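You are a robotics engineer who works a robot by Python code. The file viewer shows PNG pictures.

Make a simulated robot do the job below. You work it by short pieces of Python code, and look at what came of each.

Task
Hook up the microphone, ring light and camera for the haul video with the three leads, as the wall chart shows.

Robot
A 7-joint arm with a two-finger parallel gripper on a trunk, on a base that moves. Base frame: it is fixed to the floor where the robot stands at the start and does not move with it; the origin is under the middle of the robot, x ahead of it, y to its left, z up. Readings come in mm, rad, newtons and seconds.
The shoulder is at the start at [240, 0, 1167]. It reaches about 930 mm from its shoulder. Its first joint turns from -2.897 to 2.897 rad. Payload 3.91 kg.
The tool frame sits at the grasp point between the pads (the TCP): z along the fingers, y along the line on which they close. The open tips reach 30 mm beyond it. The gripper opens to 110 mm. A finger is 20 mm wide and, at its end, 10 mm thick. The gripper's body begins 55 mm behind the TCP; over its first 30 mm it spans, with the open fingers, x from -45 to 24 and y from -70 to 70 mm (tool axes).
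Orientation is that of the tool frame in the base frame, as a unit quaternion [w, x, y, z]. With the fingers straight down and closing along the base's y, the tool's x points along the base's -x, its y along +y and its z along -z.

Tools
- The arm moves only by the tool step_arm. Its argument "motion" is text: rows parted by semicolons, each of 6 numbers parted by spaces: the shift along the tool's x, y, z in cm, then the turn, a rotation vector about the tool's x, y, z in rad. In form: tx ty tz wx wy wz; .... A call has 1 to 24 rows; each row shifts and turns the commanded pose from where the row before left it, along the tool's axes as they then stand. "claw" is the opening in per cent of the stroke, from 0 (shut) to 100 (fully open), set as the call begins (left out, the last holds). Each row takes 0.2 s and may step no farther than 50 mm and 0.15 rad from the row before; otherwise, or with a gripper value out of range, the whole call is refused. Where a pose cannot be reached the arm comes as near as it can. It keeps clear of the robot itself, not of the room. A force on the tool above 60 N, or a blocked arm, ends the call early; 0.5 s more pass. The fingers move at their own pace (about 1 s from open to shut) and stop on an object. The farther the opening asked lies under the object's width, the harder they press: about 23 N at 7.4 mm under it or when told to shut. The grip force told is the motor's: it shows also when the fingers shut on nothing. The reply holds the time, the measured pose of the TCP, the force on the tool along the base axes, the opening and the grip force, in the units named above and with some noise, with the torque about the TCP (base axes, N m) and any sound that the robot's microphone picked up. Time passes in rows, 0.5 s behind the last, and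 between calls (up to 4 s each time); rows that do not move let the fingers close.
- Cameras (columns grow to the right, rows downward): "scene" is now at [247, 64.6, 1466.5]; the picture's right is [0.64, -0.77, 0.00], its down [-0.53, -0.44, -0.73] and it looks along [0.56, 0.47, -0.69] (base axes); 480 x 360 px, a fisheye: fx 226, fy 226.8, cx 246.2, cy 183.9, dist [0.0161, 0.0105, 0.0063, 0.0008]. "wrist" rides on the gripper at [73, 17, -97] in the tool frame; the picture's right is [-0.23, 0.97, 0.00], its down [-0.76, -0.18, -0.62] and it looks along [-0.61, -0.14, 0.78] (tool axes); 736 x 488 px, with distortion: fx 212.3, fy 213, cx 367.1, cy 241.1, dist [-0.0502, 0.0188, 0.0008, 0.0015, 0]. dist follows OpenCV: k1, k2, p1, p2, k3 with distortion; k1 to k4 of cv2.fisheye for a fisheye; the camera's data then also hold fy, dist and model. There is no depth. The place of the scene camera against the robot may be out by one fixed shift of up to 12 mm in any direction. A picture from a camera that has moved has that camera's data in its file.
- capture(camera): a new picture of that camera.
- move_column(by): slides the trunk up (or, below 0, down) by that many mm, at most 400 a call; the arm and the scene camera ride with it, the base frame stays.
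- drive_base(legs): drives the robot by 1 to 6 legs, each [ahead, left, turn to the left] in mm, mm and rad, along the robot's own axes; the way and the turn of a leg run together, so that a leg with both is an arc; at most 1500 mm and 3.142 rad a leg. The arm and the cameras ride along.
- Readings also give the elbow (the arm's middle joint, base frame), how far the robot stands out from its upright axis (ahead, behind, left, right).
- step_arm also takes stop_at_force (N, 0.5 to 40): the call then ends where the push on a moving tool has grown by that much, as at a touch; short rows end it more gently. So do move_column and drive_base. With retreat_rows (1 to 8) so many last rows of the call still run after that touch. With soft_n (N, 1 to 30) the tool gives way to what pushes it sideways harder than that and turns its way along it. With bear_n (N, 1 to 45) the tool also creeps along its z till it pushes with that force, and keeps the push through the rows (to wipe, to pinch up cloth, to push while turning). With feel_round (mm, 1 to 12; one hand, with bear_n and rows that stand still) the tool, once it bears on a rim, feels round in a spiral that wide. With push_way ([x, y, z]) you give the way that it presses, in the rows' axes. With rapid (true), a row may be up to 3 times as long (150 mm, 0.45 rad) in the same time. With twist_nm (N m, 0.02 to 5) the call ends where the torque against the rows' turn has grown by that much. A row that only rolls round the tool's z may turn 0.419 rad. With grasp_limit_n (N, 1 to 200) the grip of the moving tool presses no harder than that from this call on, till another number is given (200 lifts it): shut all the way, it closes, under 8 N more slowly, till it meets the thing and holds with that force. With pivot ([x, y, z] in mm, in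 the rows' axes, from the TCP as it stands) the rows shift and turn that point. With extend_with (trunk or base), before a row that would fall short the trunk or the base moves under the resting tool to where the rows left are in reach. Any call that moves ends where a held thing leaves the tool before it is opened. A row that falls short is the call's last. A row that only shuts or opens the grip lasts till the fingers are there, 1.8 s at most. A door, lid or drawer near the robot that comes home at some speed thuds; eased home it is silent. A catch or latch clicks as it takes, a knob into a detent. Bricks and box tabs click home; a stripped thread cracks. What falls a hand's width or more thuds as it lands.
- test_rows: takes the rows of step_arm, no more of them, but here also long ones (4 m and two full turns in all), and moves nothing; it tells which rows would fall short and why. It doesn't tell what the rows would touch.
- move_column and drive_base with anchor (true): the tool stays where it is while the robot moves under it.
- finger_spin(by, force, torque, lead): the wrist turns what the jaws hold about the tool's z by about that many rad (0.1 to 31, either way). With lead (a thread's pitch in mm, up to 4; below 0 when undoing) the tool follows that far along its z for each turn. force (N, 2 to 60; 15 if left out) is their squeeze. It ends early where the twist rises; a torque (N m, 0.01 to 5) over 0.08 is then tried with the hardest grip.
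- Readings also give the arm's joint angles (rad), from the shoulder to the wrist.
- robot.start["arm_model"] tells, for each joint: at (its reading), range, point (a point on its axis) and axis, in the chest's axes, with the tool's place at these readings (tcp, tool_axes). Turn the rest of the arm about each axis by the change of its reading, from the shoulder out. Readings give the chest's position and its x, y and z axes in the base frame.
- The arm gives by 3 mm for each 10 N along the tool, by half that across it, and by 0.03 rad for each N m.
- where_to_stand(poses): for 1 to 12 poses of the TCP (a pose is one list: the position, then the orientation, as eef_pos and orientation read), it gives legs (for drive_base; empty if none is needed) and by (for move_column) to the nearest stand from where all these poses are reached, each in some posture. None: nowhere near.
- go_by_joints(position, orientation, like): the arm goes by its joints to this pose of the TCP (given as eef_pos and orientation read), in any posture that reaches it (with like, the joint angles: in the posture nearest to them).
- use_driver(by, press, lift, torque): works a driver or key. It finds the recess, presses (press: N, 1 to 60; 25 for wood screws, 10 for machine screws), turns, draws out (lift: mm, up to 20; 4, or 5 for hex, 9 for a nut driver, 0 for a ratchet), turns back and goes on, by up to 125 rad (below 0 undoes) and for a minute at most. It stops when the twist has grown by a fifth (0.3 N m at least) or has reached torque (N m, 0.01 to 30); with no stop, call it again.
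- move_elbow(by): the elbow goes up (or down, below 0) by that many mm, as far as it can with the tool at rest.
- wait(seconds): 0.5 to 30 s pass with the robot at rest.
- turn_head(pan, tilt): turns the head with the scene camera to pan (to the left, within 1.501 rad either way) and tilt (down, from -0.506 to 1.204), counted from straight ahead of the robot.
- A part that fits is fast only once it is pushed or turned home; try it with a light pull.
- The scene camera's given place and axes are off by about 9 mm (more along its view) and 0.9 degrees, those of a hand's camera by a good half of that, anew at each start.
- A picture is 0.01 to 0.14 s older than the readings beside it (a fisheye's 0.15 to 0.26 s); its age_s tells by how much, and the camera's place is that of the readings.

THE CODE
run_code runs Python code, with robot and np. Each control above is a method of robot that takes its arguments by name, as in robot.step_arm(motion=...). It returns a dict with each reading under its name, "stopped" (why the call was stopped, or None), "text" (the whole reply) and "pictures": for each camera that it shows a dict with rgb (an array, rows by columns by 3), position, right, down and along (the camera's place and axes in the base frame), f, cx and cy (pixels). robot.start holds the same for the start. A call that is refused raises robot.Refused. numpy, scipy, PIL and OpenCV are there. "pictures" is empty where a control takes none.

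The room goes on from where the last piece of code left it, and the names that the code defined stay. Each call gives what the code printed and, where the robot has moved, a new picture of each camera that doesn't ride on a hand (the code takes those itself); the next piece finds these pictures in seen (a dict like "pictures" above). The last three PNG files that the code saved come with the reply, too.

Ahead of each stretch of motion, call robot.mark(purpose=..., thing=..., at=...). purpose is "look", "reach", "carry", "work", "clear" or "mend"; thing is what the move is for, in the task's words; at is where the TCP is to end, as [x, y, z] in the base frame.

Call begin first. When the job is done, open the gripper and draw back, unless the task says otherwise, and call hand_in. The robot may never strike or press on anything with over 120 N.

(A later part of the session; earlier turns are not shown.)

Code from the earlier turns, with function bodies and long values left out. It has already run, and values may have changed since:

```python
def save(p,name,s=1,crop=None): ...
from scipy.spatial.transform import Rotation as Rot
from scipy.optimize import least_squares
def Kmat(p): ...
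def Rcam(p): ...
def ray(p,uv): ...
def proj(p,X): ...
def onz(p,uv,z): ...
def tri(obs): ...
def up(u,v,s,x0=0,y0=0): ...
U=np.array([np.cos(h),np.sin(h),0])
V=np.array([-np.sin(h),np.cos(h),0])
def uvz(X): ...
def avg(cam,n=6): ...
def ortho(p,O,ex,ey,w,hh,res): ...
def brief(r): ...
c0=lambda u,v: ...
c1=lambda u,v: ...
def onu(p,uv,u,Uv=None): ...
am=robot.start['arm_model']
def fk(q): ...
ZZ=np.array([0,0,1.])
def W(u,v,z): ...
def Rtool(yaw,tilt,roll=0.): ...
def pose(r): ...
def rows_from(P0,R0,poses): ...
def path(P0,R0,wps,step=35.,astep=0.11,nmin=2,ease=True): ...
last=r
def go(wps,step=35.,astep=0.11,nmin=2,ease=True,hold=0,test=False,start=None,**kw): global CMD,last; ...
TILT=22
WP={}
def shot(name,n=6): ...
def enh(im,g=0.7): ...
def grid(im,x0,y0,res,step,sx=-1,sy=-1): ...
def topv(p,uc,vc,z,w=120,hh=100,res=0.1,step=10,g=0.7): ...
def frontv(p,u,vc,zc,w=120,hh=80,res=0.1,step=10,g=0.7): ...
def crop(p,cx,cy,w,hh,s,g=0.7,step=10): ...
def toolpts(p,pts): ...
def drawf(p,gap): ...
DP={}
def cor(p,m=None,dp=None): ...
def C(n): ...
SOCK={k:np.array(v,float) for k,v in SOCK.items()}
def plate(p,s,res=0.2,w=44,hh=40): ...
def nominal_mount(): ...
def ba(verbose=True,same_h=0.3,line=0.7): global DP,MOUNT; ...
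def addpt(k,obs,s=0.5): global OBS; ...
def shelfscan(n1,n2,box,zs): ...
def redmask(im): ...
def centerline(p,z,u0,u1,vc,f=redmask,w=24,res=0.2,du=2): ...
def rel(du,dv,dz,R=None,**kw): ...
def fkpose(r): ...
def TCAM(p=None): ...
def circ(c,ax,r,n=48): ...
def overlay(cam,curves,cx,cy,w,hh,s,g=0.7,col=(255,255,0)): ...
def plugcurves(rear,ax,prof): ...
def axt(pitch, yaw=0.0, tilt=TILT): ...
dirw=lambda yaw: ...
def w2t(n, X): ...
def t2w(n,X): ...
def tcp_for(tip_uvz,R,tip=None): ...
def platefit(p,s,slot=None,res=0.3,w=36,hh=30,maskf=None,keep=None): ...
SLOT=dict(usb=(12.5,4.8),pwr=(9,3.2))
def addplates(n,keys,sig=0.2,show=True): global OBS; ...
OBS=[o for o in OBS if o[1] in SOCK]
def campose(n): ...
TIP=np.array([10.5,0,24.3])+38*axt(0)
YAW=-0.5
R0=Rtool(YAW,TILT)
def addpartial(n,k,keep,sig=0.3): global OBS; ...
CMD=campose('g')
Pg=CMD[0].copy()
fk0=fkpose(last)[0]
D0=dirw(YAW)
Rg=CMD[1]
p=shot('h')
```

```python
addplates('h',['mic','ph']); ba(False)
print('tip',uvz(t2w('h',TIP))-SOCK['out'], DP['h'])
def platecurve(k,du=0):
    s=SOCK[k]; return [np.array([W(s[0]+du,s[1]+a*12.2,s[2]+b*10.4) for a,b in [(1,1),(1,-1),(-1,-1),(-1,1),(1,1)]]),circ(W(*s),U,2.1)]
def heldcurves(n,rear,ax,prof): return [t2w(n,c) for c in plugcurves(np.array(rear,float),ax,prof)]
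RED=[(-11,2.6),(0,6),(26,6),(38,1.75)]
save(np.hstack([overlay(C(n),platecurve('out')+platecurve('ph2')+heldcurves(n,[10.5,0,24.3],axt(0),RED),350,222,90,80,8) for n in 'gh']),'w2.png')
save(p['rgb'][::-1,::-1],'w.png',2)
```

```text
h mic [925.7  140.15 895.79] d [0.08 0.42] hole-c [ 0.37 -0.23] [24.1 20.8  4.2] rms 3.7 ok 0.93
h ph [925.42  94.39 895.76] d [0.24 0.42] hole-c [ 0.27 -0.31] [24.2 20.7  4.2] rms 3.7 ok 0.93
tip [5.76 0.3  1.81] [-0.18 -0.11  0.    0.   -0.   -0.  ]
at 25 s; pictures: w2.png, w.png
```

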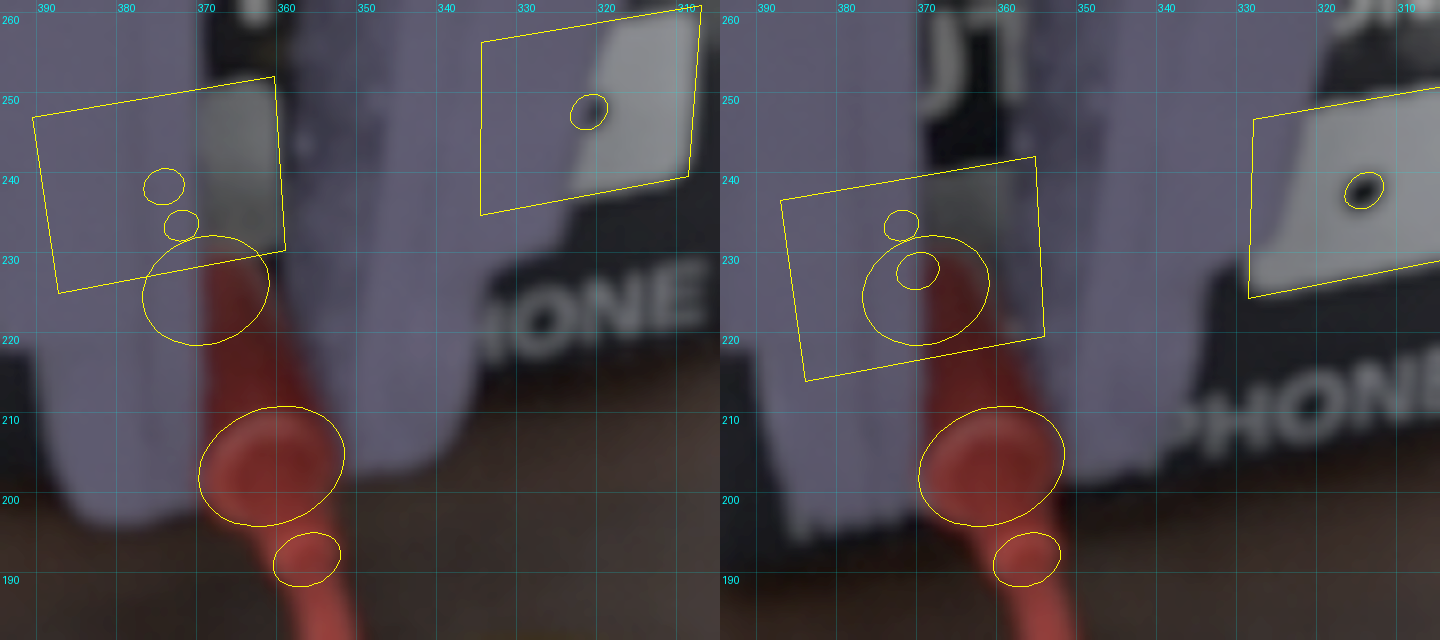

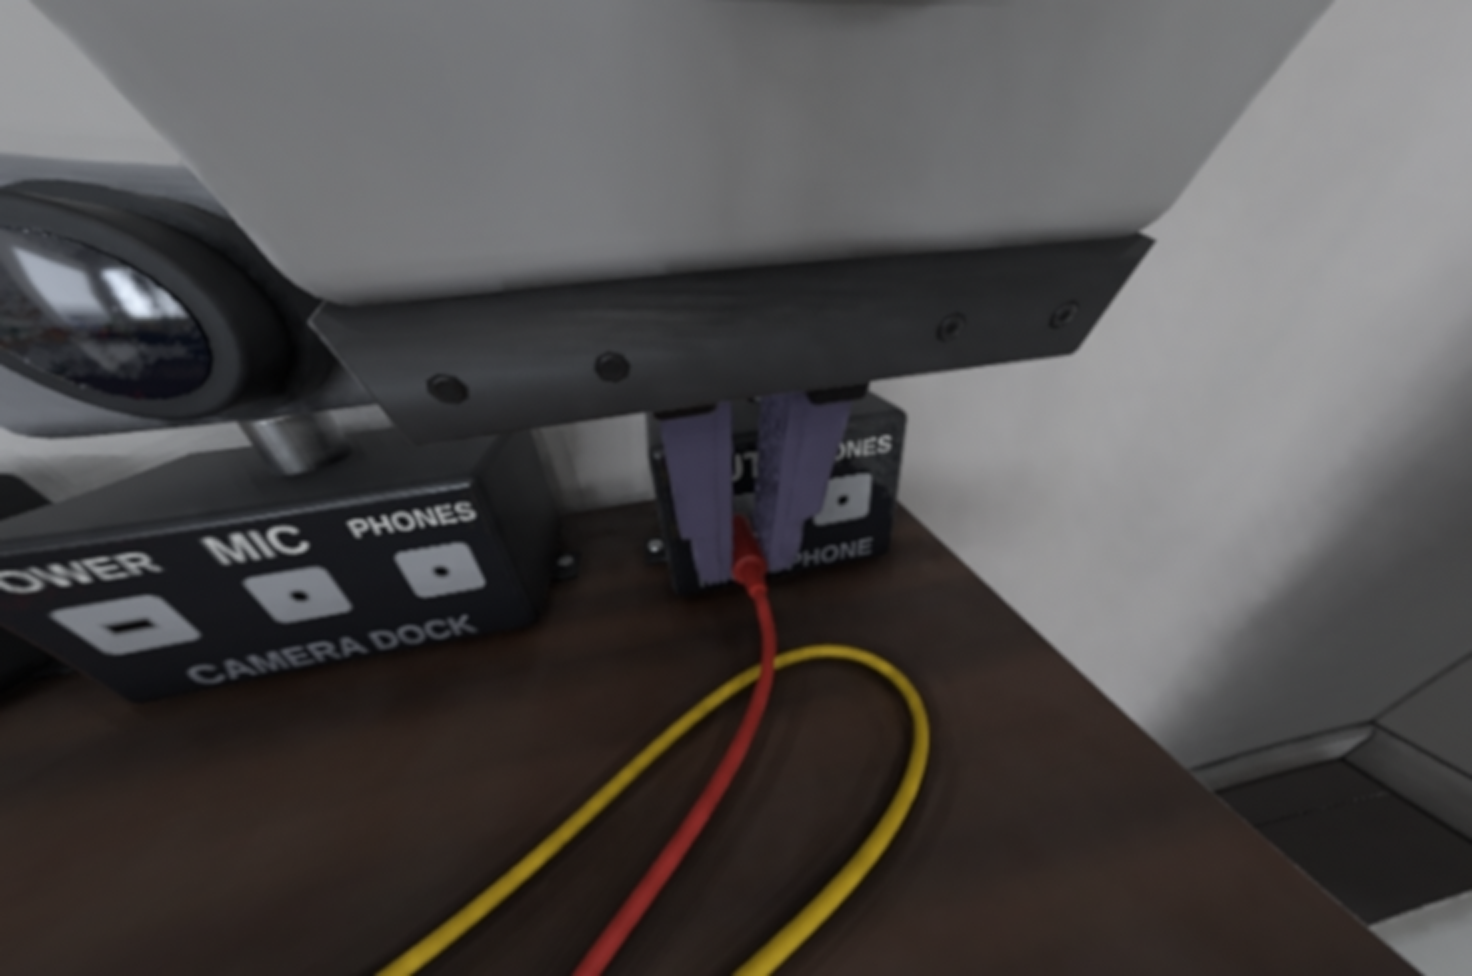

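```python
CMD=campose('h'); Ph,Rh=CMD; fk0=fkpose(last)[0]
r=go([(Ph+D0*13,Rh)],step=1.1,ease=False,stop_at_force=18)
print('moved fk',uvz(fkpose(last)[0]-fk0))
p=shot('i'); addplates('i',['mic','ph','ph2']); ba(False); print('tip',uvz(t2w('i',TIP))-SOCK['out'])
save(np.hstack([overlay(C(n),platecurve('out')+platecurve('ph2')+heldcurves(n,[10.5,0,24.3],axt(0),RED),350,222,90,80,8) for n in 'hi']),'w2.png')
```

```text
t 28.6 stopped stopped in row 12: the force on the tool changed by as much as was asked; the commanded pose now lies on the row's line, as far along as the tool got pos [866.2, 235.7, 922.4] uvz [897.64 -10.17 922.4 ] q [0.184, -0.129, 0.974, 0.022] F [-3.2, -1.5, 2.9] T [-0.05, 0.07, -0.05] gap 10.6 grip 22.8
  n 12 err uvz [-8.05  0.61 -1.36] ang [-0.    0.83 -0.37] q [1.204, 1.494, -1.632, 1.511, -1.775, 1.157, -2.789] elbow [ 474.18  -84.08 1142.2 ]
  >> ["joints allow a turn about the tool's z of: [6.283, -0.175]", 'heard: snap', "stopped in row 12: the force on the tool changed by as much as was asked; the commanded pose now lies on the row's line, as far along as the tool got"]
moved fk [5.71 0.06 0.36]
i mic [925.69 140.32 895.26] d [ 0.16 -0.2 ] hole-c [ 0.39 -0.24] [24.2 20.7  4.2] rms 3.5 ok 0.93
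i ph [925.39  94.33 895.26] d [ 0.06 -0.2 ] hole-c [ 0.29 -0.29] [24.3 20.9  4.3] rms 4.0 ok 0.93
i ph2 [924.35 -57.57 895.4 ] d [ 0.07 -0.05] hole-c [-0.07 -0.4 ] [24.5 20.9  4.1] rms 5.5 ok 0.79
tip [10.77  0.4   1.14]
at 29 s; pictures: scene, w2.png
```

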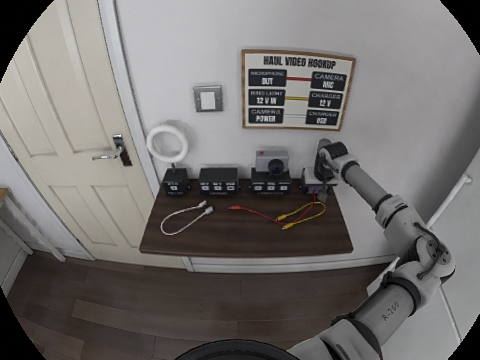

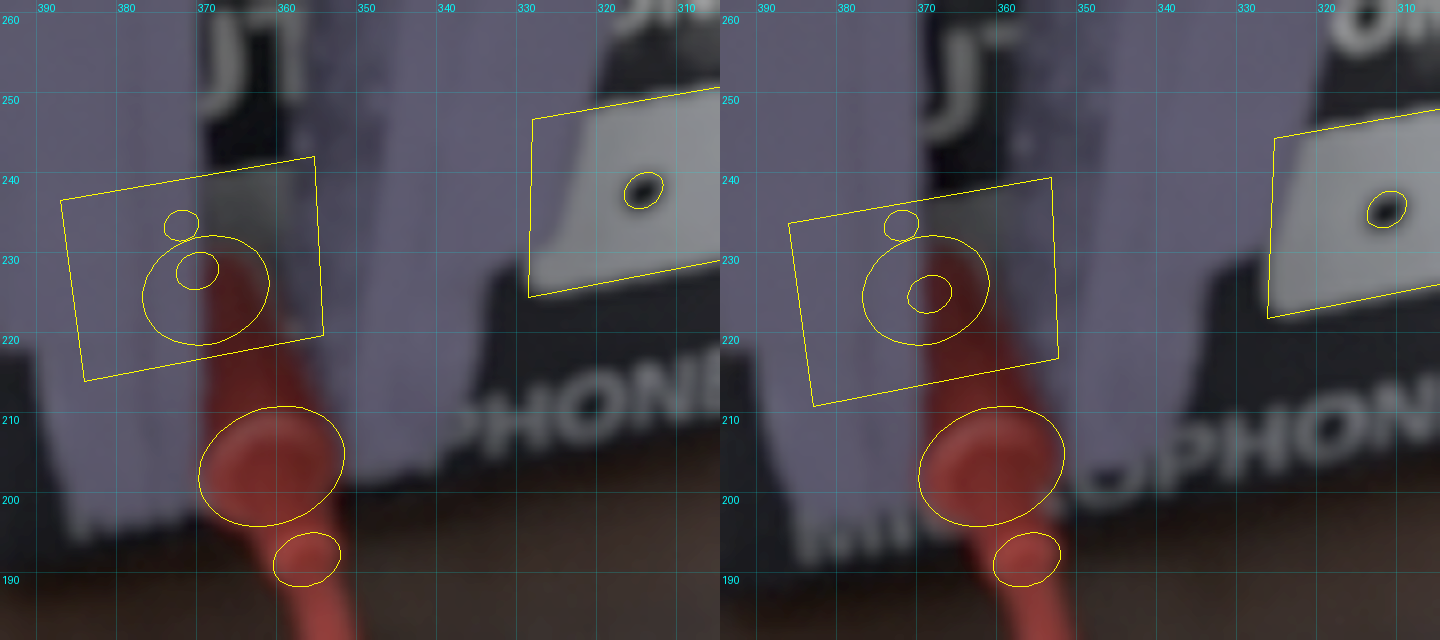

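```python
CMD=campose('i'); Pi,Ri=CMD; fk0=fkpose(last)[0]
r=go([(Pi-D0*2.0,Ri)],step=0.4,ease=False,hold=3,stop_at_force=6)
print('moved fk',uvz(fkpose(last)[0]-fk0), 'F',uvz(np.array(r['wrist_force'])), r.get('mean force'))
p=shot('j'); addplates('j',['mic','ph','ph2']); ba(False); print('tip',uvz(t2w('j',TIP))-SOCK['out'])
ps3=avg('scene',6)
save(topv(ps3,820,240,867+2,700,340,0.5,50),'top2.png')
```

```text
t 30.6 stopped None pos [865.7, 235.8, 921.9] uvz [897.18  -9.93 921.9 ] q [0.191, -0.129, 0.973, 0.021] F [0.8, -2.1, -1.3] T [-0.08, 0.01, -0.08] gap 10.6 grip 23.0
  n 9 err uvz [ 1.1   0.54 -1.74] ang [-0.29 -0.82 -0.26] q [1.213, 1.492, -1.634, 1.529, -1.791, 1.145, -2.775] elbow [ 468.85  -85.27 1138.8 ]
  >> ['mean force: [1.36, -3.21, -0.96]', "joints allow a turn about the tool's z of: [6.283, -0.175]"]
moved fk [-0.69  0.72 -0.74] F [ 0.2  -2.24 -1.3 ] [1.36, -3.21, -0.96]
j mic [925.66 140.97 894.14] d [ 0.8 -1.3] hole-c [ 0.38 -0.22] [24.3 20.8  4.2] rms 3.4 ok 0.93
j ph [925.39  94.87 894.16] d [ 0.59 -1.27] hole-c [ 0.3  -0.28] [24.4 21.   4.3] rms 3.8 ok 0.93
j ph2 [924.34 -57.74 894.39] d [-0.14 -1.05] hole-c [-0.07 -0.4 ] [24.7 21.1  4.1] rms 5.7 ok 0.79
tip [10.66  0.48  1.21]
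at 31 s; pictures: scene, top2.png
```

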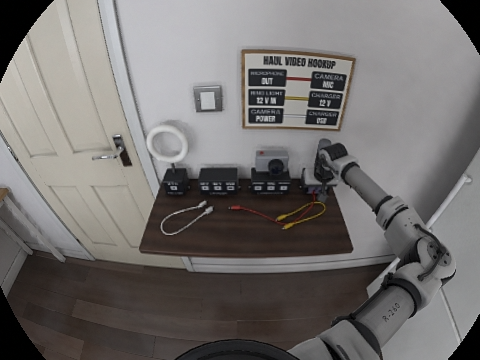

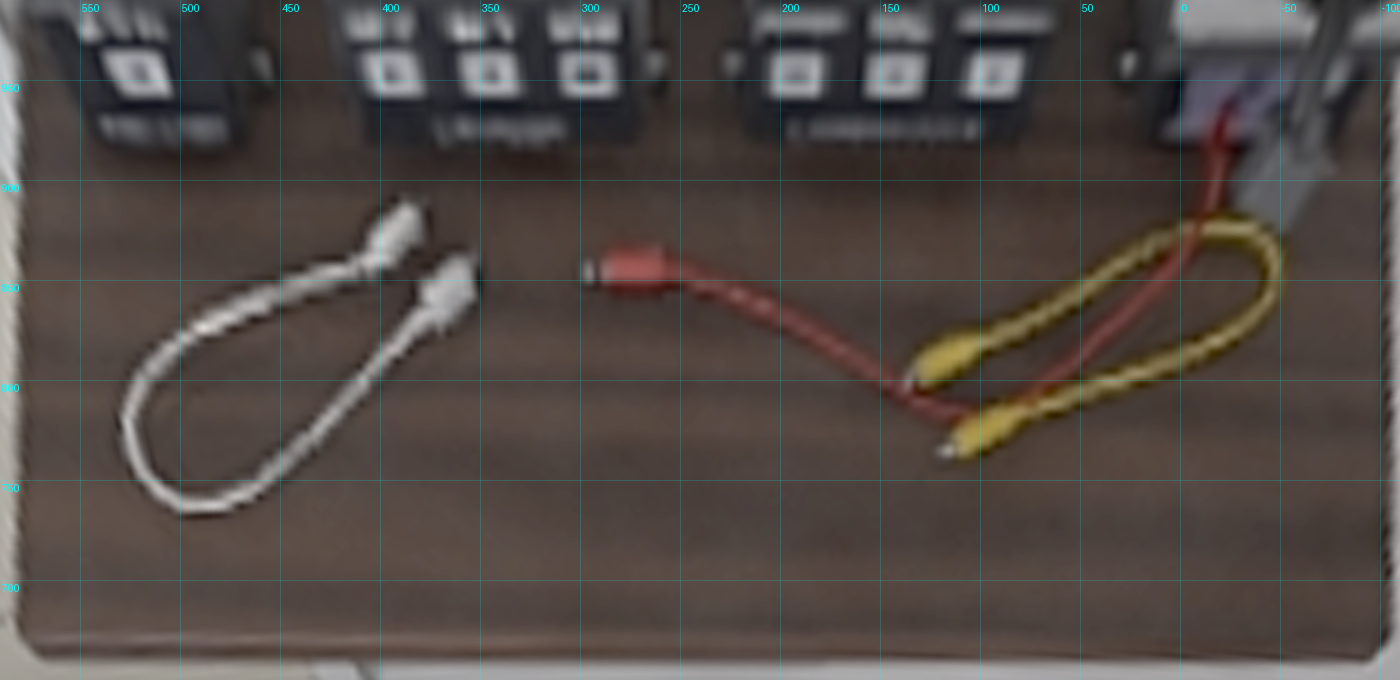

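```python
RNG=np.array(am['range'])
def fkw(q,r=None):
    r=last if r is None else r
    t,Rf,pts=fk(q); A=np.array(r['chest axes']).T; c=np.array(r['chest position']); return A@t+c,A@Rf,pts@A.T+c
def ik(P,R,q0,q3=None):
    def f(q):
        p,Rr,_=fkw(q); e=np.r_[(p-P)/100,Rot.from_matrix(Rr@R.T).as_rotvec(),(q-q0)*1e-3]
        return e if q3 is None else np.r_[e,q[2]-q3]
    s=least_squares(f,q0); return s.x,np.linalg.norm(s.fun[:6])
qn=np.array(last['joint angles'])
def wrap(q): return (q+np.pi)%(2*np.pi)-np.pi
tests=dict(r1=(W(854,262,892),Rtool(92,TILT)),mic=(W(897,140,922),R0),y1=(W(820,101,893),Rtool(118,TILT)),ring=(W(900,495,922),R0),w2=(W(835,365,893),Rtool(-45,TILT)))
for nm,(P,R) in tests.items():
    for q3 in (-2.2,-1.65,-1.2,-0.8):
        q0=qn.copy(); q0[2]=q3
        q,e=ik(P,R,q0,q3); qf=q.copy(); qf[4]+=np.pi; qf[5]*=-1; qf[6]+=np.pi
        print(nm,q3,wrap(q),'flip',wrap(qf)[4:],'e %.3f'%e,'elbow',uvz(fkw(q)[2][3]))
CMD=campose('j')
print(go([(W(870,0,965),Rtool(0,TILT)),(W(850,150,975),Rtool(50,TILT)),(W(854,250,930),Rtool(92,TILT))],test=True))
```

```text
r1 -2.2 [ 0.71  1.91 -2.2   1.58 -0.72  0.81  1.88] flip [ 2.42 -0.81 -1.26] e 0.000 elbow [ 589.38   31.47 1271.27]
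r1 -1.65 [ 0.89  1.42 -1.65  1.58 -1.4   1.27  2.17] flip [ 1.74 -1.27 -0.97] e 0.000 elbow [ 559.49  -18.47 1114.84]
r1 -1.2 [ 0.83  1.01 -1.2   1.58 -1.83  1.69  2.15] flip [ 1.31 -1.69 -0.99] e 0.000 elbow [543.73  29.68 988.5 ]
r1 -0.8 [ 0.64  0.77 -0.8   1.58 -2.13  1.94  2.04] flip [ 1.01 -1.94 -1.1 ] e 0.000 elbow [540.65  97.49 929.38]
mic -2.2 [ 0.85  2.03 -2.2   1.72 -1.46  0.64 -2.32] flip [ 1.69 -0.64  0.82] e 0.000 elbow [ 549.66    6.23 1311.08]
mic -1.65 [ 1.05  1.49 -1.65  1.72 -1.92  1.21 -2.4 ] flip [ 1.23 -1.21  0.74] e 0.000 elbow [ 518.24  -56.72 1139.05]
mic -1.2 [ 0.98  1.01 -1.2   1.72 -2.3   1.63 -2.65] flip [ 0.84 -1.63  0.49] e 0.000 elbow [511.42  -3.63 990.8 ]
mic -0.8 [ 0.76  0.76 -0.8   1.72 -2.61  1.82 -2.89] flip [ 0.54 -1.82  0.25] e 0.000 elbow [518.17  71.59 925.29]
y1 -2.2 [ 0.92  1.87 -2.2   1.43 -0.71  1.14  1.17] flip [ 2.43 -1.14 -1.97] e 0.000 elbow [ 543.59  -25.03 1255.84]
y1 -1.65 [ 1.08  1.44 -1.65  1.43 -1.31  1.53  1.42] flip [ 1.84 -1.53 -1.72] e 0.000 elbow [ 508.84  -60.84 1121.5 ]
y1 -1.2 [ 1.02  1.08 -1.2   1.43 -1.74  1.9   1.44] flip [ 1.41 -1.9  -1.71] e 0.000 elbow [ 505.82  -21.84 1011.11]
y1 -0.8 [ 0.85  0.86 -0.8   1.43 -2.08  2.14  1.34] flip [ 1.06 -2.14 -1.8 ] e 0.000 elbow [518.36  36.4  953.38]
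ring -2.2 [ 0.11  1.95 -2.2   1.49 -1.51  0.9  -1.77] flip [ 1.63 -0.9   1.37] e 0.000 elbow [ 653.04  225.88 1282.7 ]
ring -1.65 [ 0.28  1.51 -1.65  1.49 -2.    1.36 -1.87] flip [ 1.15 -1.36  1.28] e 0.000 elbow [ 664.42  172.26 1144.27]
ring -1.2 [ 0.22  1.12 -1.2   1.49 -2.42  1.68 -2.1 ] flip [ 0.72 -1.68  1.04] e 0.000 elbow [ 638.29  197.33 1024.63]
ring -0.8 [ 0.04  0.89 -0.8   1.49 -2.77  1.82 -2.34] flip [ 0.37 -1.82  0.8 ] e 0.000 elbow [604.77 249.75 961.52]
w2 -2.2 [ 0.31  1.97 -2.2   1.76 -1.61  1.11 -0.95] flip [ 1.54 -1.11  2.19] e 0.000 elbow [ 641.12  158.6  1291.34]
w2 -1.65 [ 0.52  1.4  -1.65  1.76 -2.1   1.7  -1.12] flip [ 1.04 -1.7   2.02] e 0.000 elbow [ 633.41   89.71 1105.26]
w2 -1.2 [ 0.45  0.91 -1.2   1.76 -2.63  2.05 -1.49] flip [ 0.51 -2.05  1.65] e 0.000 elbow [586.97 140.09 959.25]
w2 -0.8 [ 0.23  0.66 -0.8   1.76 -3.03  2.14 -1.81] flip [ 0.11 -2.14  1.33] e 0.000 elbow [550.29 207.48 901.76]
would fall short: row 7, 8, 9, 10, 11, 12, 13, 14, 15, 16, 17, 18, 19, 20, 21 (row 7: joint 7 at its end (1 is at the shoulder); short by 9.0 mm and 0.052 rad; another posture of the arm reaches the last pose; with extend_with the robot looks for a place from which the rows are in reach)
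at 31 s; pictures: scene
```

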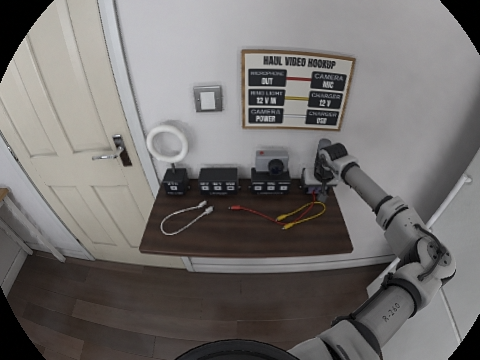

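```python
HAND=np.array([[x,y,z] for x in(-10,10) for y in(-30,30) for z in(30,)]+[[x,y,z] for x in(-45,24) for y in(-70,70) for z in(-55,-110)]+[[95,20,-97],[90,20,-125],[73,40,-97],[73,0,-80]],float)
def sweep(qa,qb,n=21):
    out=[]
    for s in np.linspace(0,1,n):
        P,R,pts=fkw(qa+(qb-qa)*s); H=np.array([uvz(x) for x in HAND@R.T+P]); out.append(np.r_[uvz(P),H[:,0].max(),H[:,2].min(),uvz(pts[5])])
    return np.array(out)
A_=(W(760,30,1030),Rtool(0,30)); B_=(W(800,235,1020),Rtool(80,TILT))
qa,_=ik(*A_,qn,-1.65); qb,_=ik(*B_,np.array([.9,1.4,-1.65,1.6,1.74,-1.27,-.9]),-1.65)
print(qa,qb); print(sweep(qa,qb,13))
A_=(W(740,50,1040),Rtool(0,30)); B_=(W(770,235,1030),Rtool(70,TILT))
qa,_=ik(*A_,qn,-1.65); qb,_=ik(*B_,np.array([.9,1.4,-1.65,1.6,1.74,-1.27,-.9]),-1.65)
print(qa,qb); print(sweep(qa,qb,13))
```

```text
[ 1.61  1.91 -1.65  2.14 -1.63  0.88 -2.51] [ 1.09  1.82 -1.65  1.87  2.04 -1.13 -0.72]
[[ 760.     30.   1030.    783.66  999.02  657.46   30.01 1207.52]
 [ 774.44   95.94 1041.79  802.75 1000.98  669.75   37.72 1208.16]
 [ 793.38  148.7  1070.74  827.19 1027.25  681.84   46.02 1208.73]
 [ 817.85  182.74 1107.9   856.92 1065.75  693.71   54.9  1209.24]
 [ 846.9   196.76 1142.96  889.54 1082.26  705.34   64.35 1209.66]
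 [ 877.57  193.75 1166.59  920.66 1105.8   716.69   74.36 1210.01]
 [ 905.32  180.15 1172.53  947.04 1131.66  727.75   84.93 1210.28]
 [ 924.87  164.17 1159.05  963.04 1110.36  738.49   96.04 1210.47]
 [ 931.34  153.85 1129.3   964.57 1077.75  748.89  107.69 1210.57]
 [ 921.4   155.16 1090.67  962.12 1047.73  758.92  119.85 1210.59]
 [ 894.25  170.63 1053.1   937.52 1010.63  768.57  132.53 1210.51]
 [ 852.1   198.88 1026.82  899.36  986.31  777.8   145.7  1210.33]
 [ 800.    235.   1020.    872.6   988.44  786.59  159.35 1210.06]]
[ 1.64  2.01 -1.65  2.23 -1.6   0.81 -2.44] [ 1.18  1.91 -1.65  2.02  2.03 -1.01 -0.5 ]
[[ 740.     50.   1040.    763.66 1009.02  637.46   50.01 1217.52]
 [ 749.21  111.76 1048.68  778.11 1007.92  647.52   57.13 1218.1 ]
 [ 763.91  162.35 1073.21  798.74 1029.84  657.41   64.69 1218.62]
 [ 784.76  196.63 1105.85  824.88 1062.94  667.12   72.67 1219.08]
 [ 810.58  212.96 1137.68  853.83 1084.02  676.63   81.08 1219.48]
 [ 838.46  213.33 1160.44  881.37 1108.89  685.92   89.91 1219.8 ]
 [ 864.11  202.8  1168.3   906.69 1137.84  694.99   99.15 1220.07]
 [ 882.63  188.21 1159.11  920.81 1109.44  703.81  108.79 1220.26]
 [ 889.47  176.66 1134.86  922.74 1083.37  712.36  118.84 1220.37]
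 [ 881.41  173.93 1101.31  922.43 1058.15  720.64  129.27 1220.41]
 [ 857.34  183.24 1066.77  900.79 1023.92  728.63  140.08 1220.38]
 [ 818.83  204.63 1040.35  861.69  999.71  736.3   151.27 1220.26]
 [ 770.    235.   1030.    843.    998.44  743.65  162.82 1220.06]]
at 31 s; pictures: none, as the robot has not moved
```

```python
Pj,Rj=CMD
r=go([(Pj-D0*1.3,Rj)],step=0.45,ease=False,hold=3,stop_at_force=6)
F=uvz(np.array(r.get('mean force',r['wrist_force']))); print('F',F)
p=shot('k'); addplates('k',['mic','ph','ph2'],show=False); ba(False); d=uvz(t2w('k',TIP))-SOCK['out']; print('tip',d)
if d[0]>10.0:
    CMD=campose('k')
    robot.mark(purpose='clear',thing='red plug in microphone OUT',at=list(map(float,A_[0])))
    r=rel(0,0,0,nmin=1,claw=27)
    p=shot('l')
    save(crop(p,362,215,110,90,10,step=10),'w2.png')
```

```text
t 32.0 stopped None pos [864.6, 236.5, 922.6] uvz [896.32  -8.96 922.6 ] q [0.192, -0.131, 0.972, 0.021] F [3.9, -2.6, -1.2] T [-0.08, -0.05, -0.08] gap 10.6 grip 23.1
  n 6 err uvz [ 0.27  1.13 -0.46] ang [-0.1  -0.08  0.19] q [1.215, 1.492, -1.634, 1.532, -1.792, 1.141, -2.773] elbow [ 466.89  -87.41 1137.8 ]
  >> ['mean force: [4.19, -2.02, -1.25]', "joints allow a turn about the tool's z of: [6.283, -0.175]"]
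F [ 3.48 -3.09 -1.25]
tip [10.88  0.46  1.12]
t 34.0 stopped None pos [865.4, 234.4, 928.1] uvz [896.51 -11.2  928.1 ] q [0.191, -0.132, 0.972, 0.026] F [0.6, -0.1, 0.7] T [0.01, -0.04, 0.02] gap 29.8 grip 0.1
  n 1 err uvz [-1.21 -0.99  5.3 ] ang [0.39 0.11 0.3 ] q [1.216, 1.496, -1.625, 1.529, -1.773, 1.147, -2.789] elbow [ 466.35  -90.07 1144.5 ]
  >> ['mean force: [0.07, -0.25, 0.12]', "joints allow a turn about the tool's z of: [6.283, -0.175]"]
at 34 s; pictures: scene, w2.png
```

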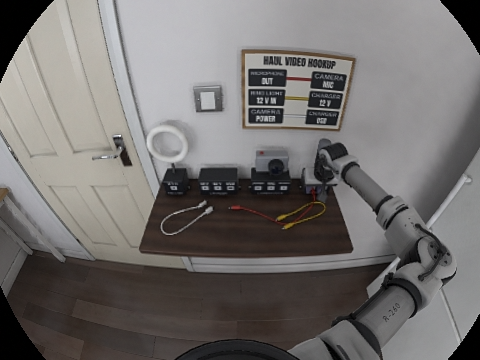

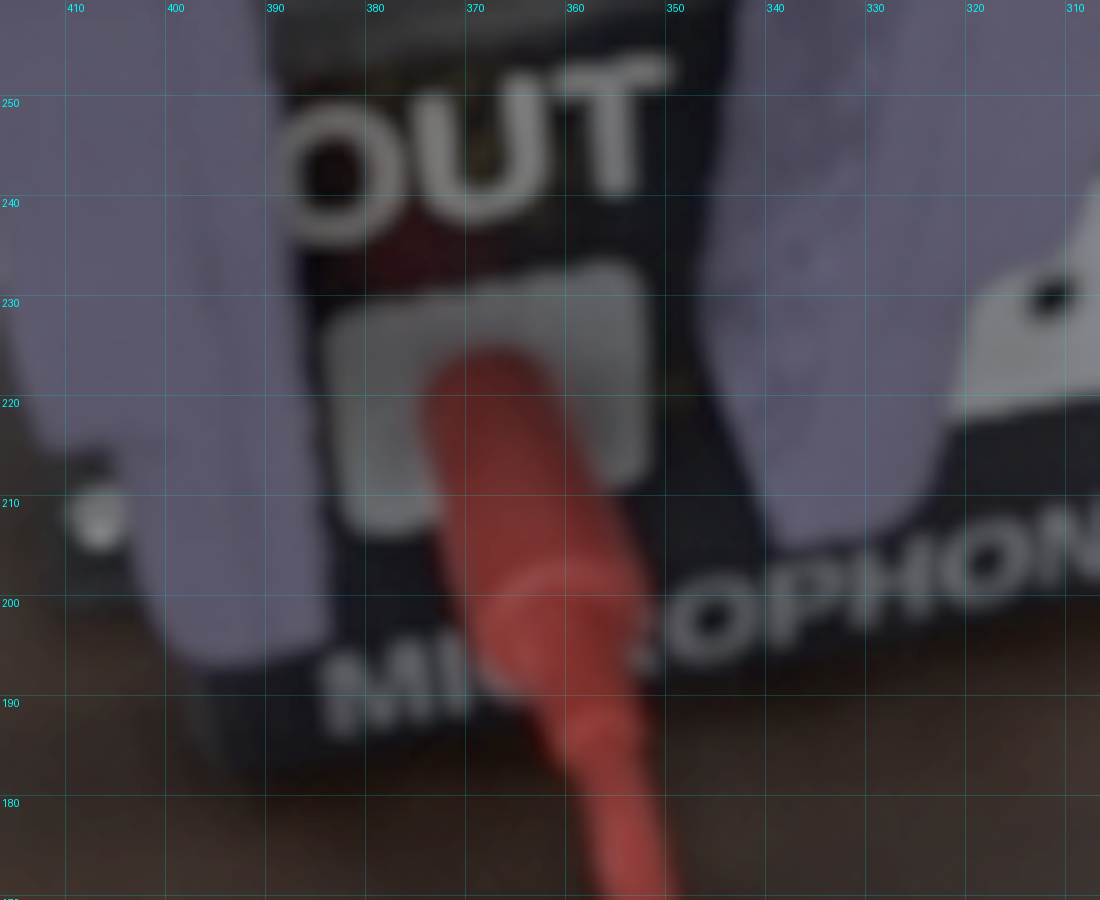

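```python
def quat(R):
    q=Rot.from_matrix(R).as_quat(); return [float(q[3]),float(q[0]),float(q[1]),float(q[2])]
CMD=campose('l'); P0=CMD[0]
r=go([(P0+W(-18,0,32),Rtool(0,23)),A_],step=32)
qa=np.array(r['joint angles']); print(sweep(qa,qb,9)[:,3:5].T)
robot.mark(purpose='reach',thing='red lead, free plug',at=list(map(float,W(854,262,892))))
r=robot.go_by_joints(position=list(map(float,B_[0])),orientation=quat(B_[1]),like=list(map(float,qb))); last=r; print(r['text']); CMD=B_
p=shot('m')
save(p['rgb'][::-1,::-1],'w.png',2)
save(topv(C('m'),850,300,866.7,160,110,0.125),'top.png')
```

```text
t 36.7 stopped None pos [697.6, 249.7, 1034.5] uvz [ 739.29   49.41 1034.5 ] q [0.257, -0.132, 0.957, 0.034] F [0.2, 0.0, 0.4] T [-0.02, -0.01, 0.05] gap 29.8 grip 0.1
  n 9 err uvz [-0.71 -0.59 -5.5 ] ang [-0.16 -0.04 -0.21] q [1.639, 1.609, -1.466, 2.238, -1.787, 1.206, -2.487] elbow [ 319.62 -121.64 1187.9 ]
  >> ["joints allow a turn about the tool's z of: [5.76, -0.524]"]
[[ 761.16  767.51  797.35  829.15  879.8   917.29  924.94  889.79  842.98]
 [1002.7  1008.03 1063.67 1101.61 1149.92 1105.67 1074.31 1014.93  998.09]]
time_s: 43.0
eef_pos: [674.4, 436.3, 1033.8]
orientation: [0.14, -0.669, 0.718, 0.13]
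wrist_force: [1.0, 0.7, -0.3]
wrist_torque: [0.03, 0.02, 0.0]
finger_gap: 29.8
gripper_force: 0.1
joint angles: [1.19, 1.848, -1.599, 2.019, 1.984, -1.079, -0.471]
elbow: [471.5, 61.3, 1267.1]
trunk travel left (down, up): [-685.0, -2.0]
robot x, y, heading: [0.5, 245.8, 0.275]
stands out: [753.0, 340.0, 340.0, 384.0]
chest position: [136.5, 285.7, 1170.1]
chest axes: [[0.9624, 0.2716, -0.0001], [-0.2716, 0.9624, 0.0], [0.0001, 0.0, 1.0]]
head pan, tilt: [-0.002, 0.759]
at 43 s; pictures: scene, w.png, top.png
```

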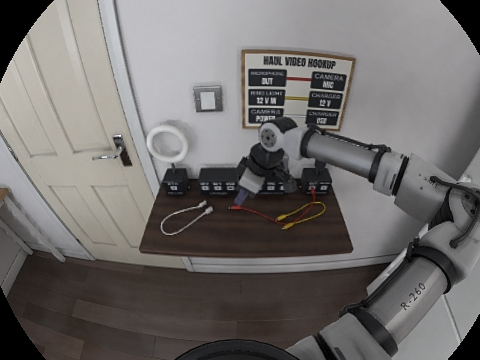

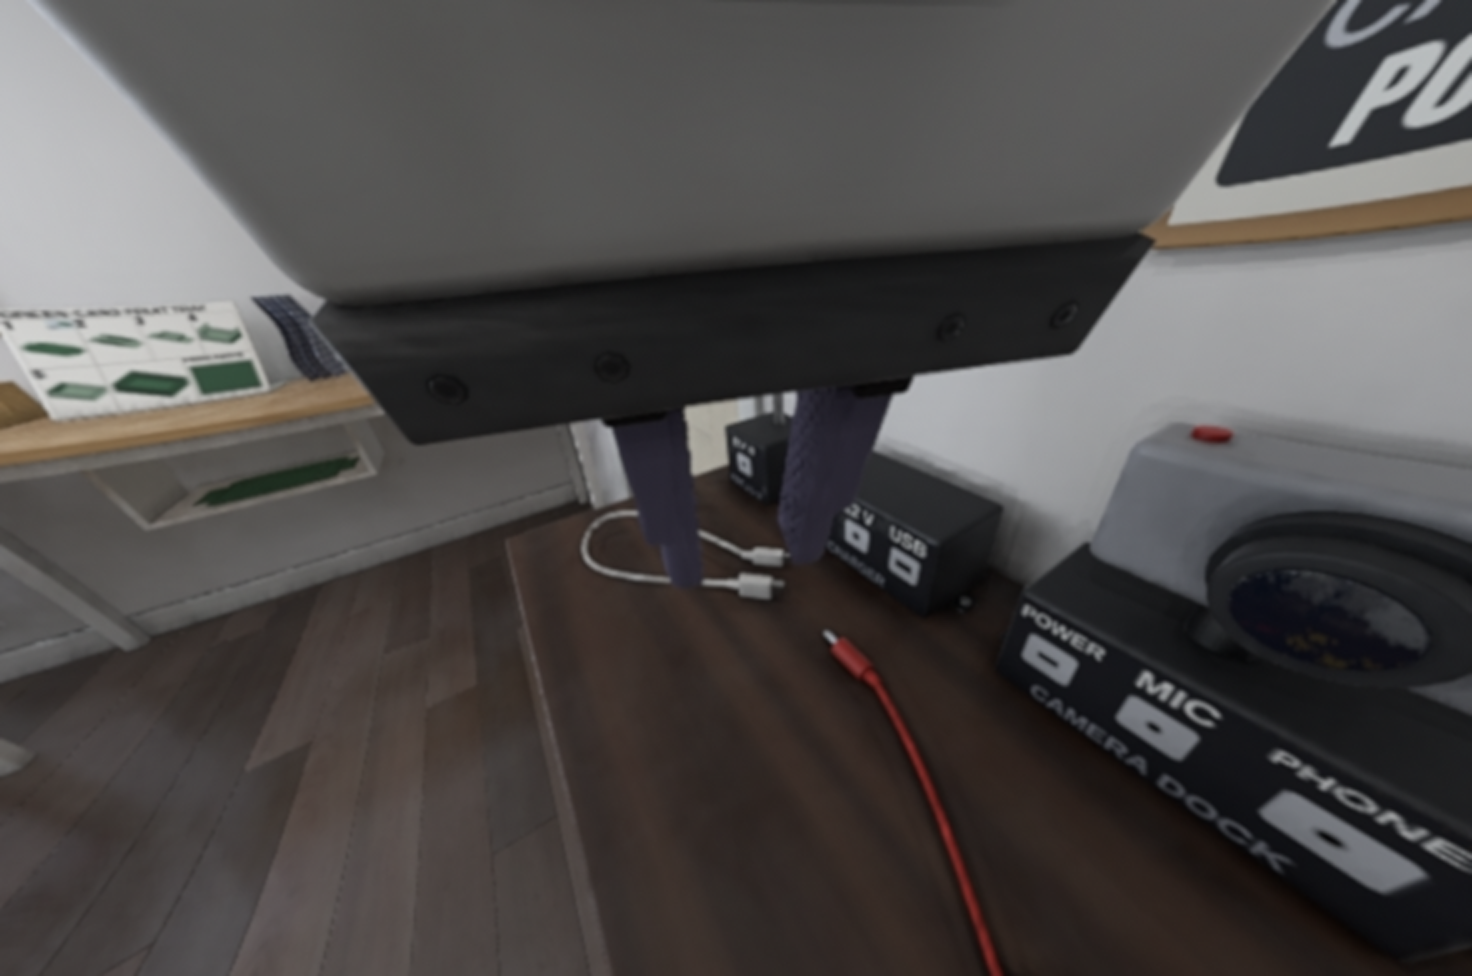

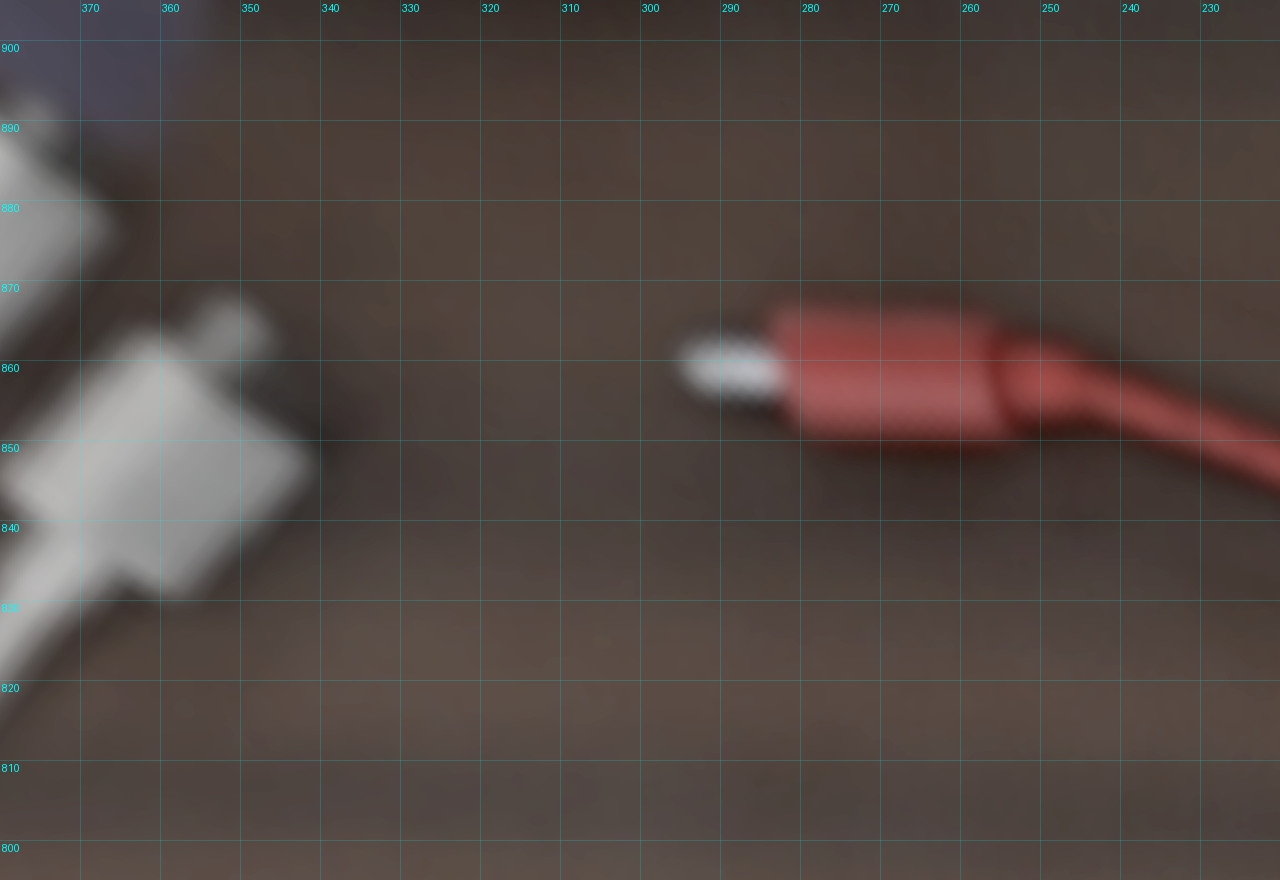

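```python
def r2p(x,y): return (735-((x+.5)/2-.5),487-((y+.5)/2-.5))
t=TCAM()
for nm,xy in dict(lowL=(415,442),lowR=(1076,351),upL=(312,320),upR=(1154,238),grayL=(35,0),grayR=(1333,0)).items():
    d=ray(t,r2p(*xy))
    print(nm,[ (t['position']+d*(x-t['position'][0])/d[0]).round(0).tolist() for x in (24,20,16)])
print('lens centre',tri([(C('g'),r2p(150,300)),(C('m'),r2p(1322,618))])[0]@np.array([U,V,ZZ]).T)
save(np.hstack([frontv(C(n),936,140,975,120,100,0.2,10) for n in 'gm']),'front.png')
addplates('m',['usb','pwr','mic','ph','c12']); ba()
save(topv(C('m'),858,272,866.7,70,40,0.07,5),'top.png')
```

```text
lowL [[24.0, 53.0, -56.0], [20.0, 56.0, -53.0], [16.0, 58.0, -50.0]]
lowR [[24.0, -53.0, -56.0], [20.0, -58.0, -53.0], [16.0, -64.0, -50.0]]
upL [[24.0, 53.0, -74.0], [20.0, 56.0, -72.0], [16.0, 59.0, -70.0]]
upR [[24.0, -52.0, -74.0], [20.0, -58.0, -73.0], [16.0, -64.0, -71.0]]
grayL [[24.0, 52.0, -93.0], [20.0, 55.0, -93.0], [16.0, 58.0, -93.0]]
grayR [[24.0, -51.0, -94.0], [20.0, -57.0, -93.0], [16.0, -63.0, -93.0]]
lens centre [920.7  128.5  982.08]
m usb [926.64 287.53 893.85] d [ 3.4  -1.55] hole-c [ 0.1  -0.27] [24.9 21.6  3.8] rms 5.1 ok 0.93
m pwr [926.   189.08 893.94] d [ 3.   -1.39] hole-c [ 0.13 -0.38] [24.4 21.4  4. ] rms 4.9 ok 0.93
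m mic [925.68 142.93 893.99] d [ 2.76 -1.31] hole-c [-0.03 -0.38] [24.3 21.2  4.5] rms 4.5 ok 0.93
m ph [925.4   96.78 893.97] d [ 2.5 -1.3] hole-c [-0.1  -0.37] [24.2 21.1  4.6] rms 4.5 ok 0.93
m c12 [927.11 334.1  893.71] d [ 4.02 -1.64] hole-c [ 0.07 -0.19] [25.2 21.6  6.1] rms 6.3 ok 0.93
mount [ 3.17 -0.78  0.18] [ 0.18 -0.22 -0.61] sd [0.29 0.44 0.62] [0.16 0.09 0.09] tool cam [ 73.16  19.9  -97.67]
  a [ 0.02 -0.15 -0.02] [ 0.03 -0.   -0.04] rms 0.19
  b [0.06 0.08 0.14] [-0.    0.05  0.04] rms 0.4
  c [ 0.19 -0.08  0.07] [ 0.02  0.07 -0.02] rms 0.16
  d [-0.08  0.03 -0.08] [-0.01 -0.03 -0.01] rms 0.21
  f [ 0.47 -0.1  -0.15] [ 0.    0.05 -0.07] rms 0.24
  g [-0.03 -0.16  0.34] [ 0.02 -0.02 -0.02] rms 0.15
  h [-0.18 -0.21 -0.02] [ 0.03 -0.01 -0.03] rms 0.16
  i [ 0.1  -0.05  0.11] [ 0.   -0.    0.01] rms 0.08
  j [0.09 0.58 0.26] [-0.07  0.01  0.05] rms 0.17
  k [-0.11 -0.09 -1.27] [0.04 0.02 0.04] rms 0.26
  m [-0.4  -0.09 -0.43] [ 0.01 -0.19  0.02] rms 0.2
  fingers [-0.45  0.1  -0.19  0.02  2.05  0.68 -0.83  0.41 -0.73  0.43 -0.75 -0.76  0.61  0.42 -0.31  0.06  0.77 -0.59  0.69 -0.2 ]
  c12 [926.08 330.39 895.71] [0.88 0.44 0.61]
  c19 [926.39 376.18 895.68] [0.98 0.54 0.62]
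  mic [925.05 140.58 895.62] [0.61 0.35 0.57]
  out [923.88 -11.15 895.81] [0.83 0.5  0.59]
  ph [924.74  94.59 895.65] [0.61 0.33 0.55]
  ph2 [923.9  -57.44 895.66] [0.92 0.53 0.61]
  pwr [925.35 186.57 895.62] [0.67 0.4  0.6 ]
  ring [927.19 495.2  895.68] [1.22 0.99 0.63]
  usb [925.69 284.39 895.76] [0.75 0.45 0.6 ]
at 43 s; pictures: front.png, top.png
```

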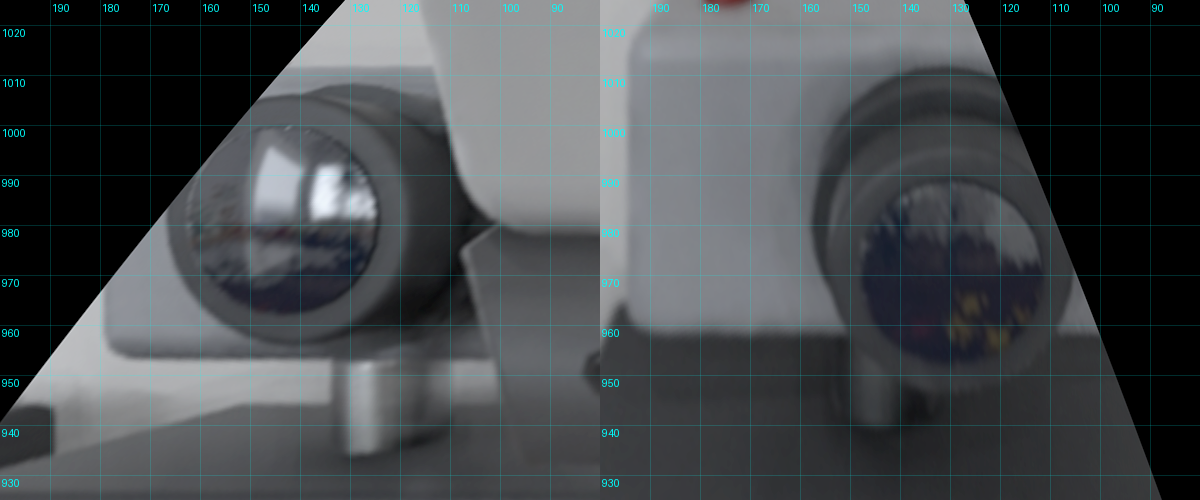

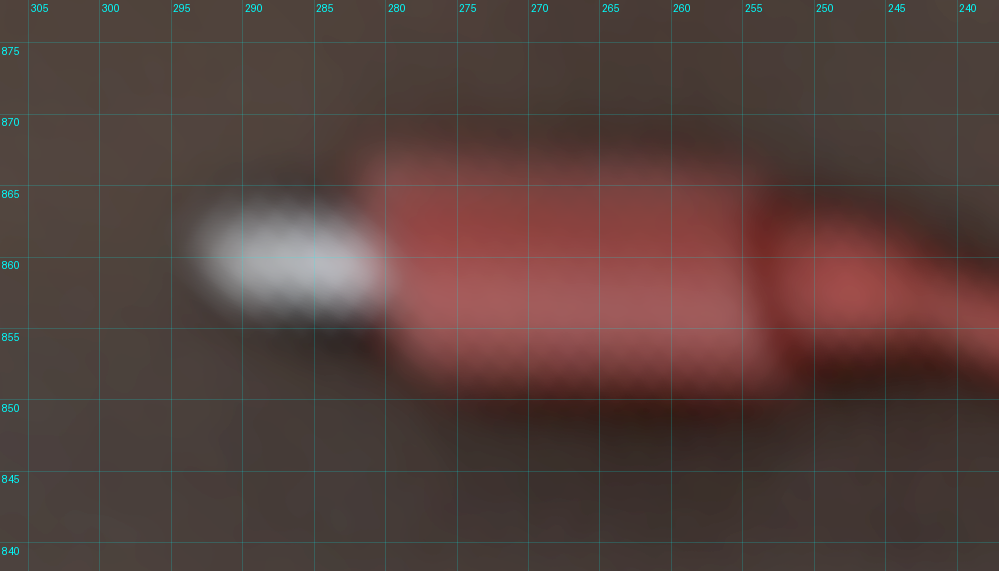

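```python
ZS=861.2
print('TCP at first grasp',uvz(campose('e')[0]),'lowest corner',uvz(t2w('e',[10,0,30])))
def grasp(rear_uv,psi,tilt,e=2.0,clear=0.7):
    t=np.radians(tilt); d=dirw(psi)
    return W(rear_uv[0],rear_uv[1],ZS+clear+30*np.cos(t)+10*np.sin(t))+d*(e-(30*np.sin(t)-10*np.cos(t))),Rtool(psi,tilt)
T2=27
G=grasp((858.0,252.0),87.5,T2)
CMD=campose('m')
robot.mark(purpose='reach',thing='red lead, free plug',at=list(map(float,G[0])))
r=go([(G[0]+W(-12,-8,55),Rtool(85,26)),(G[0]+W(0,0,9),G[1])],step=26)
p=shot('n'); print(uvz(campose('n')[0]-G[0]))
save(p['rgb'][::-1,::-1],'w.png',2)
save(topv(C('n'),858,265,ZS+6,80,60,0.07,5),'top.png')
```

```text
TCP at first grasp [858.97 277.62 892.49] lowest corner [860.92 277.62 860.92]
t 45.7 stopped None pos [757.3, 474.8, 902.6] uvz [858.28 249.6  902.6 ] q [-0.147, 0.763, -0.602, -0.184] F [0.6, 0.5, -0.4] T [-0.01, -0.04, 0.0] gap 29.8 grip 0.0
  n 8 err uvz [0.39 0.31 0.43] ang [ 0.24 -0.17  0.04] q [0.93, 1.532, -1.751, 1.578, 1.934, -1.108, -1.009] elbow [ 550.8   -28.51 1151.2 ]
  >> ["joints allow a turn about the tool's z of: [4.538, -1.92]"]
[-0.05  0.81 10.12]
at 46 s; pictures: scene, w.png, top.png
```

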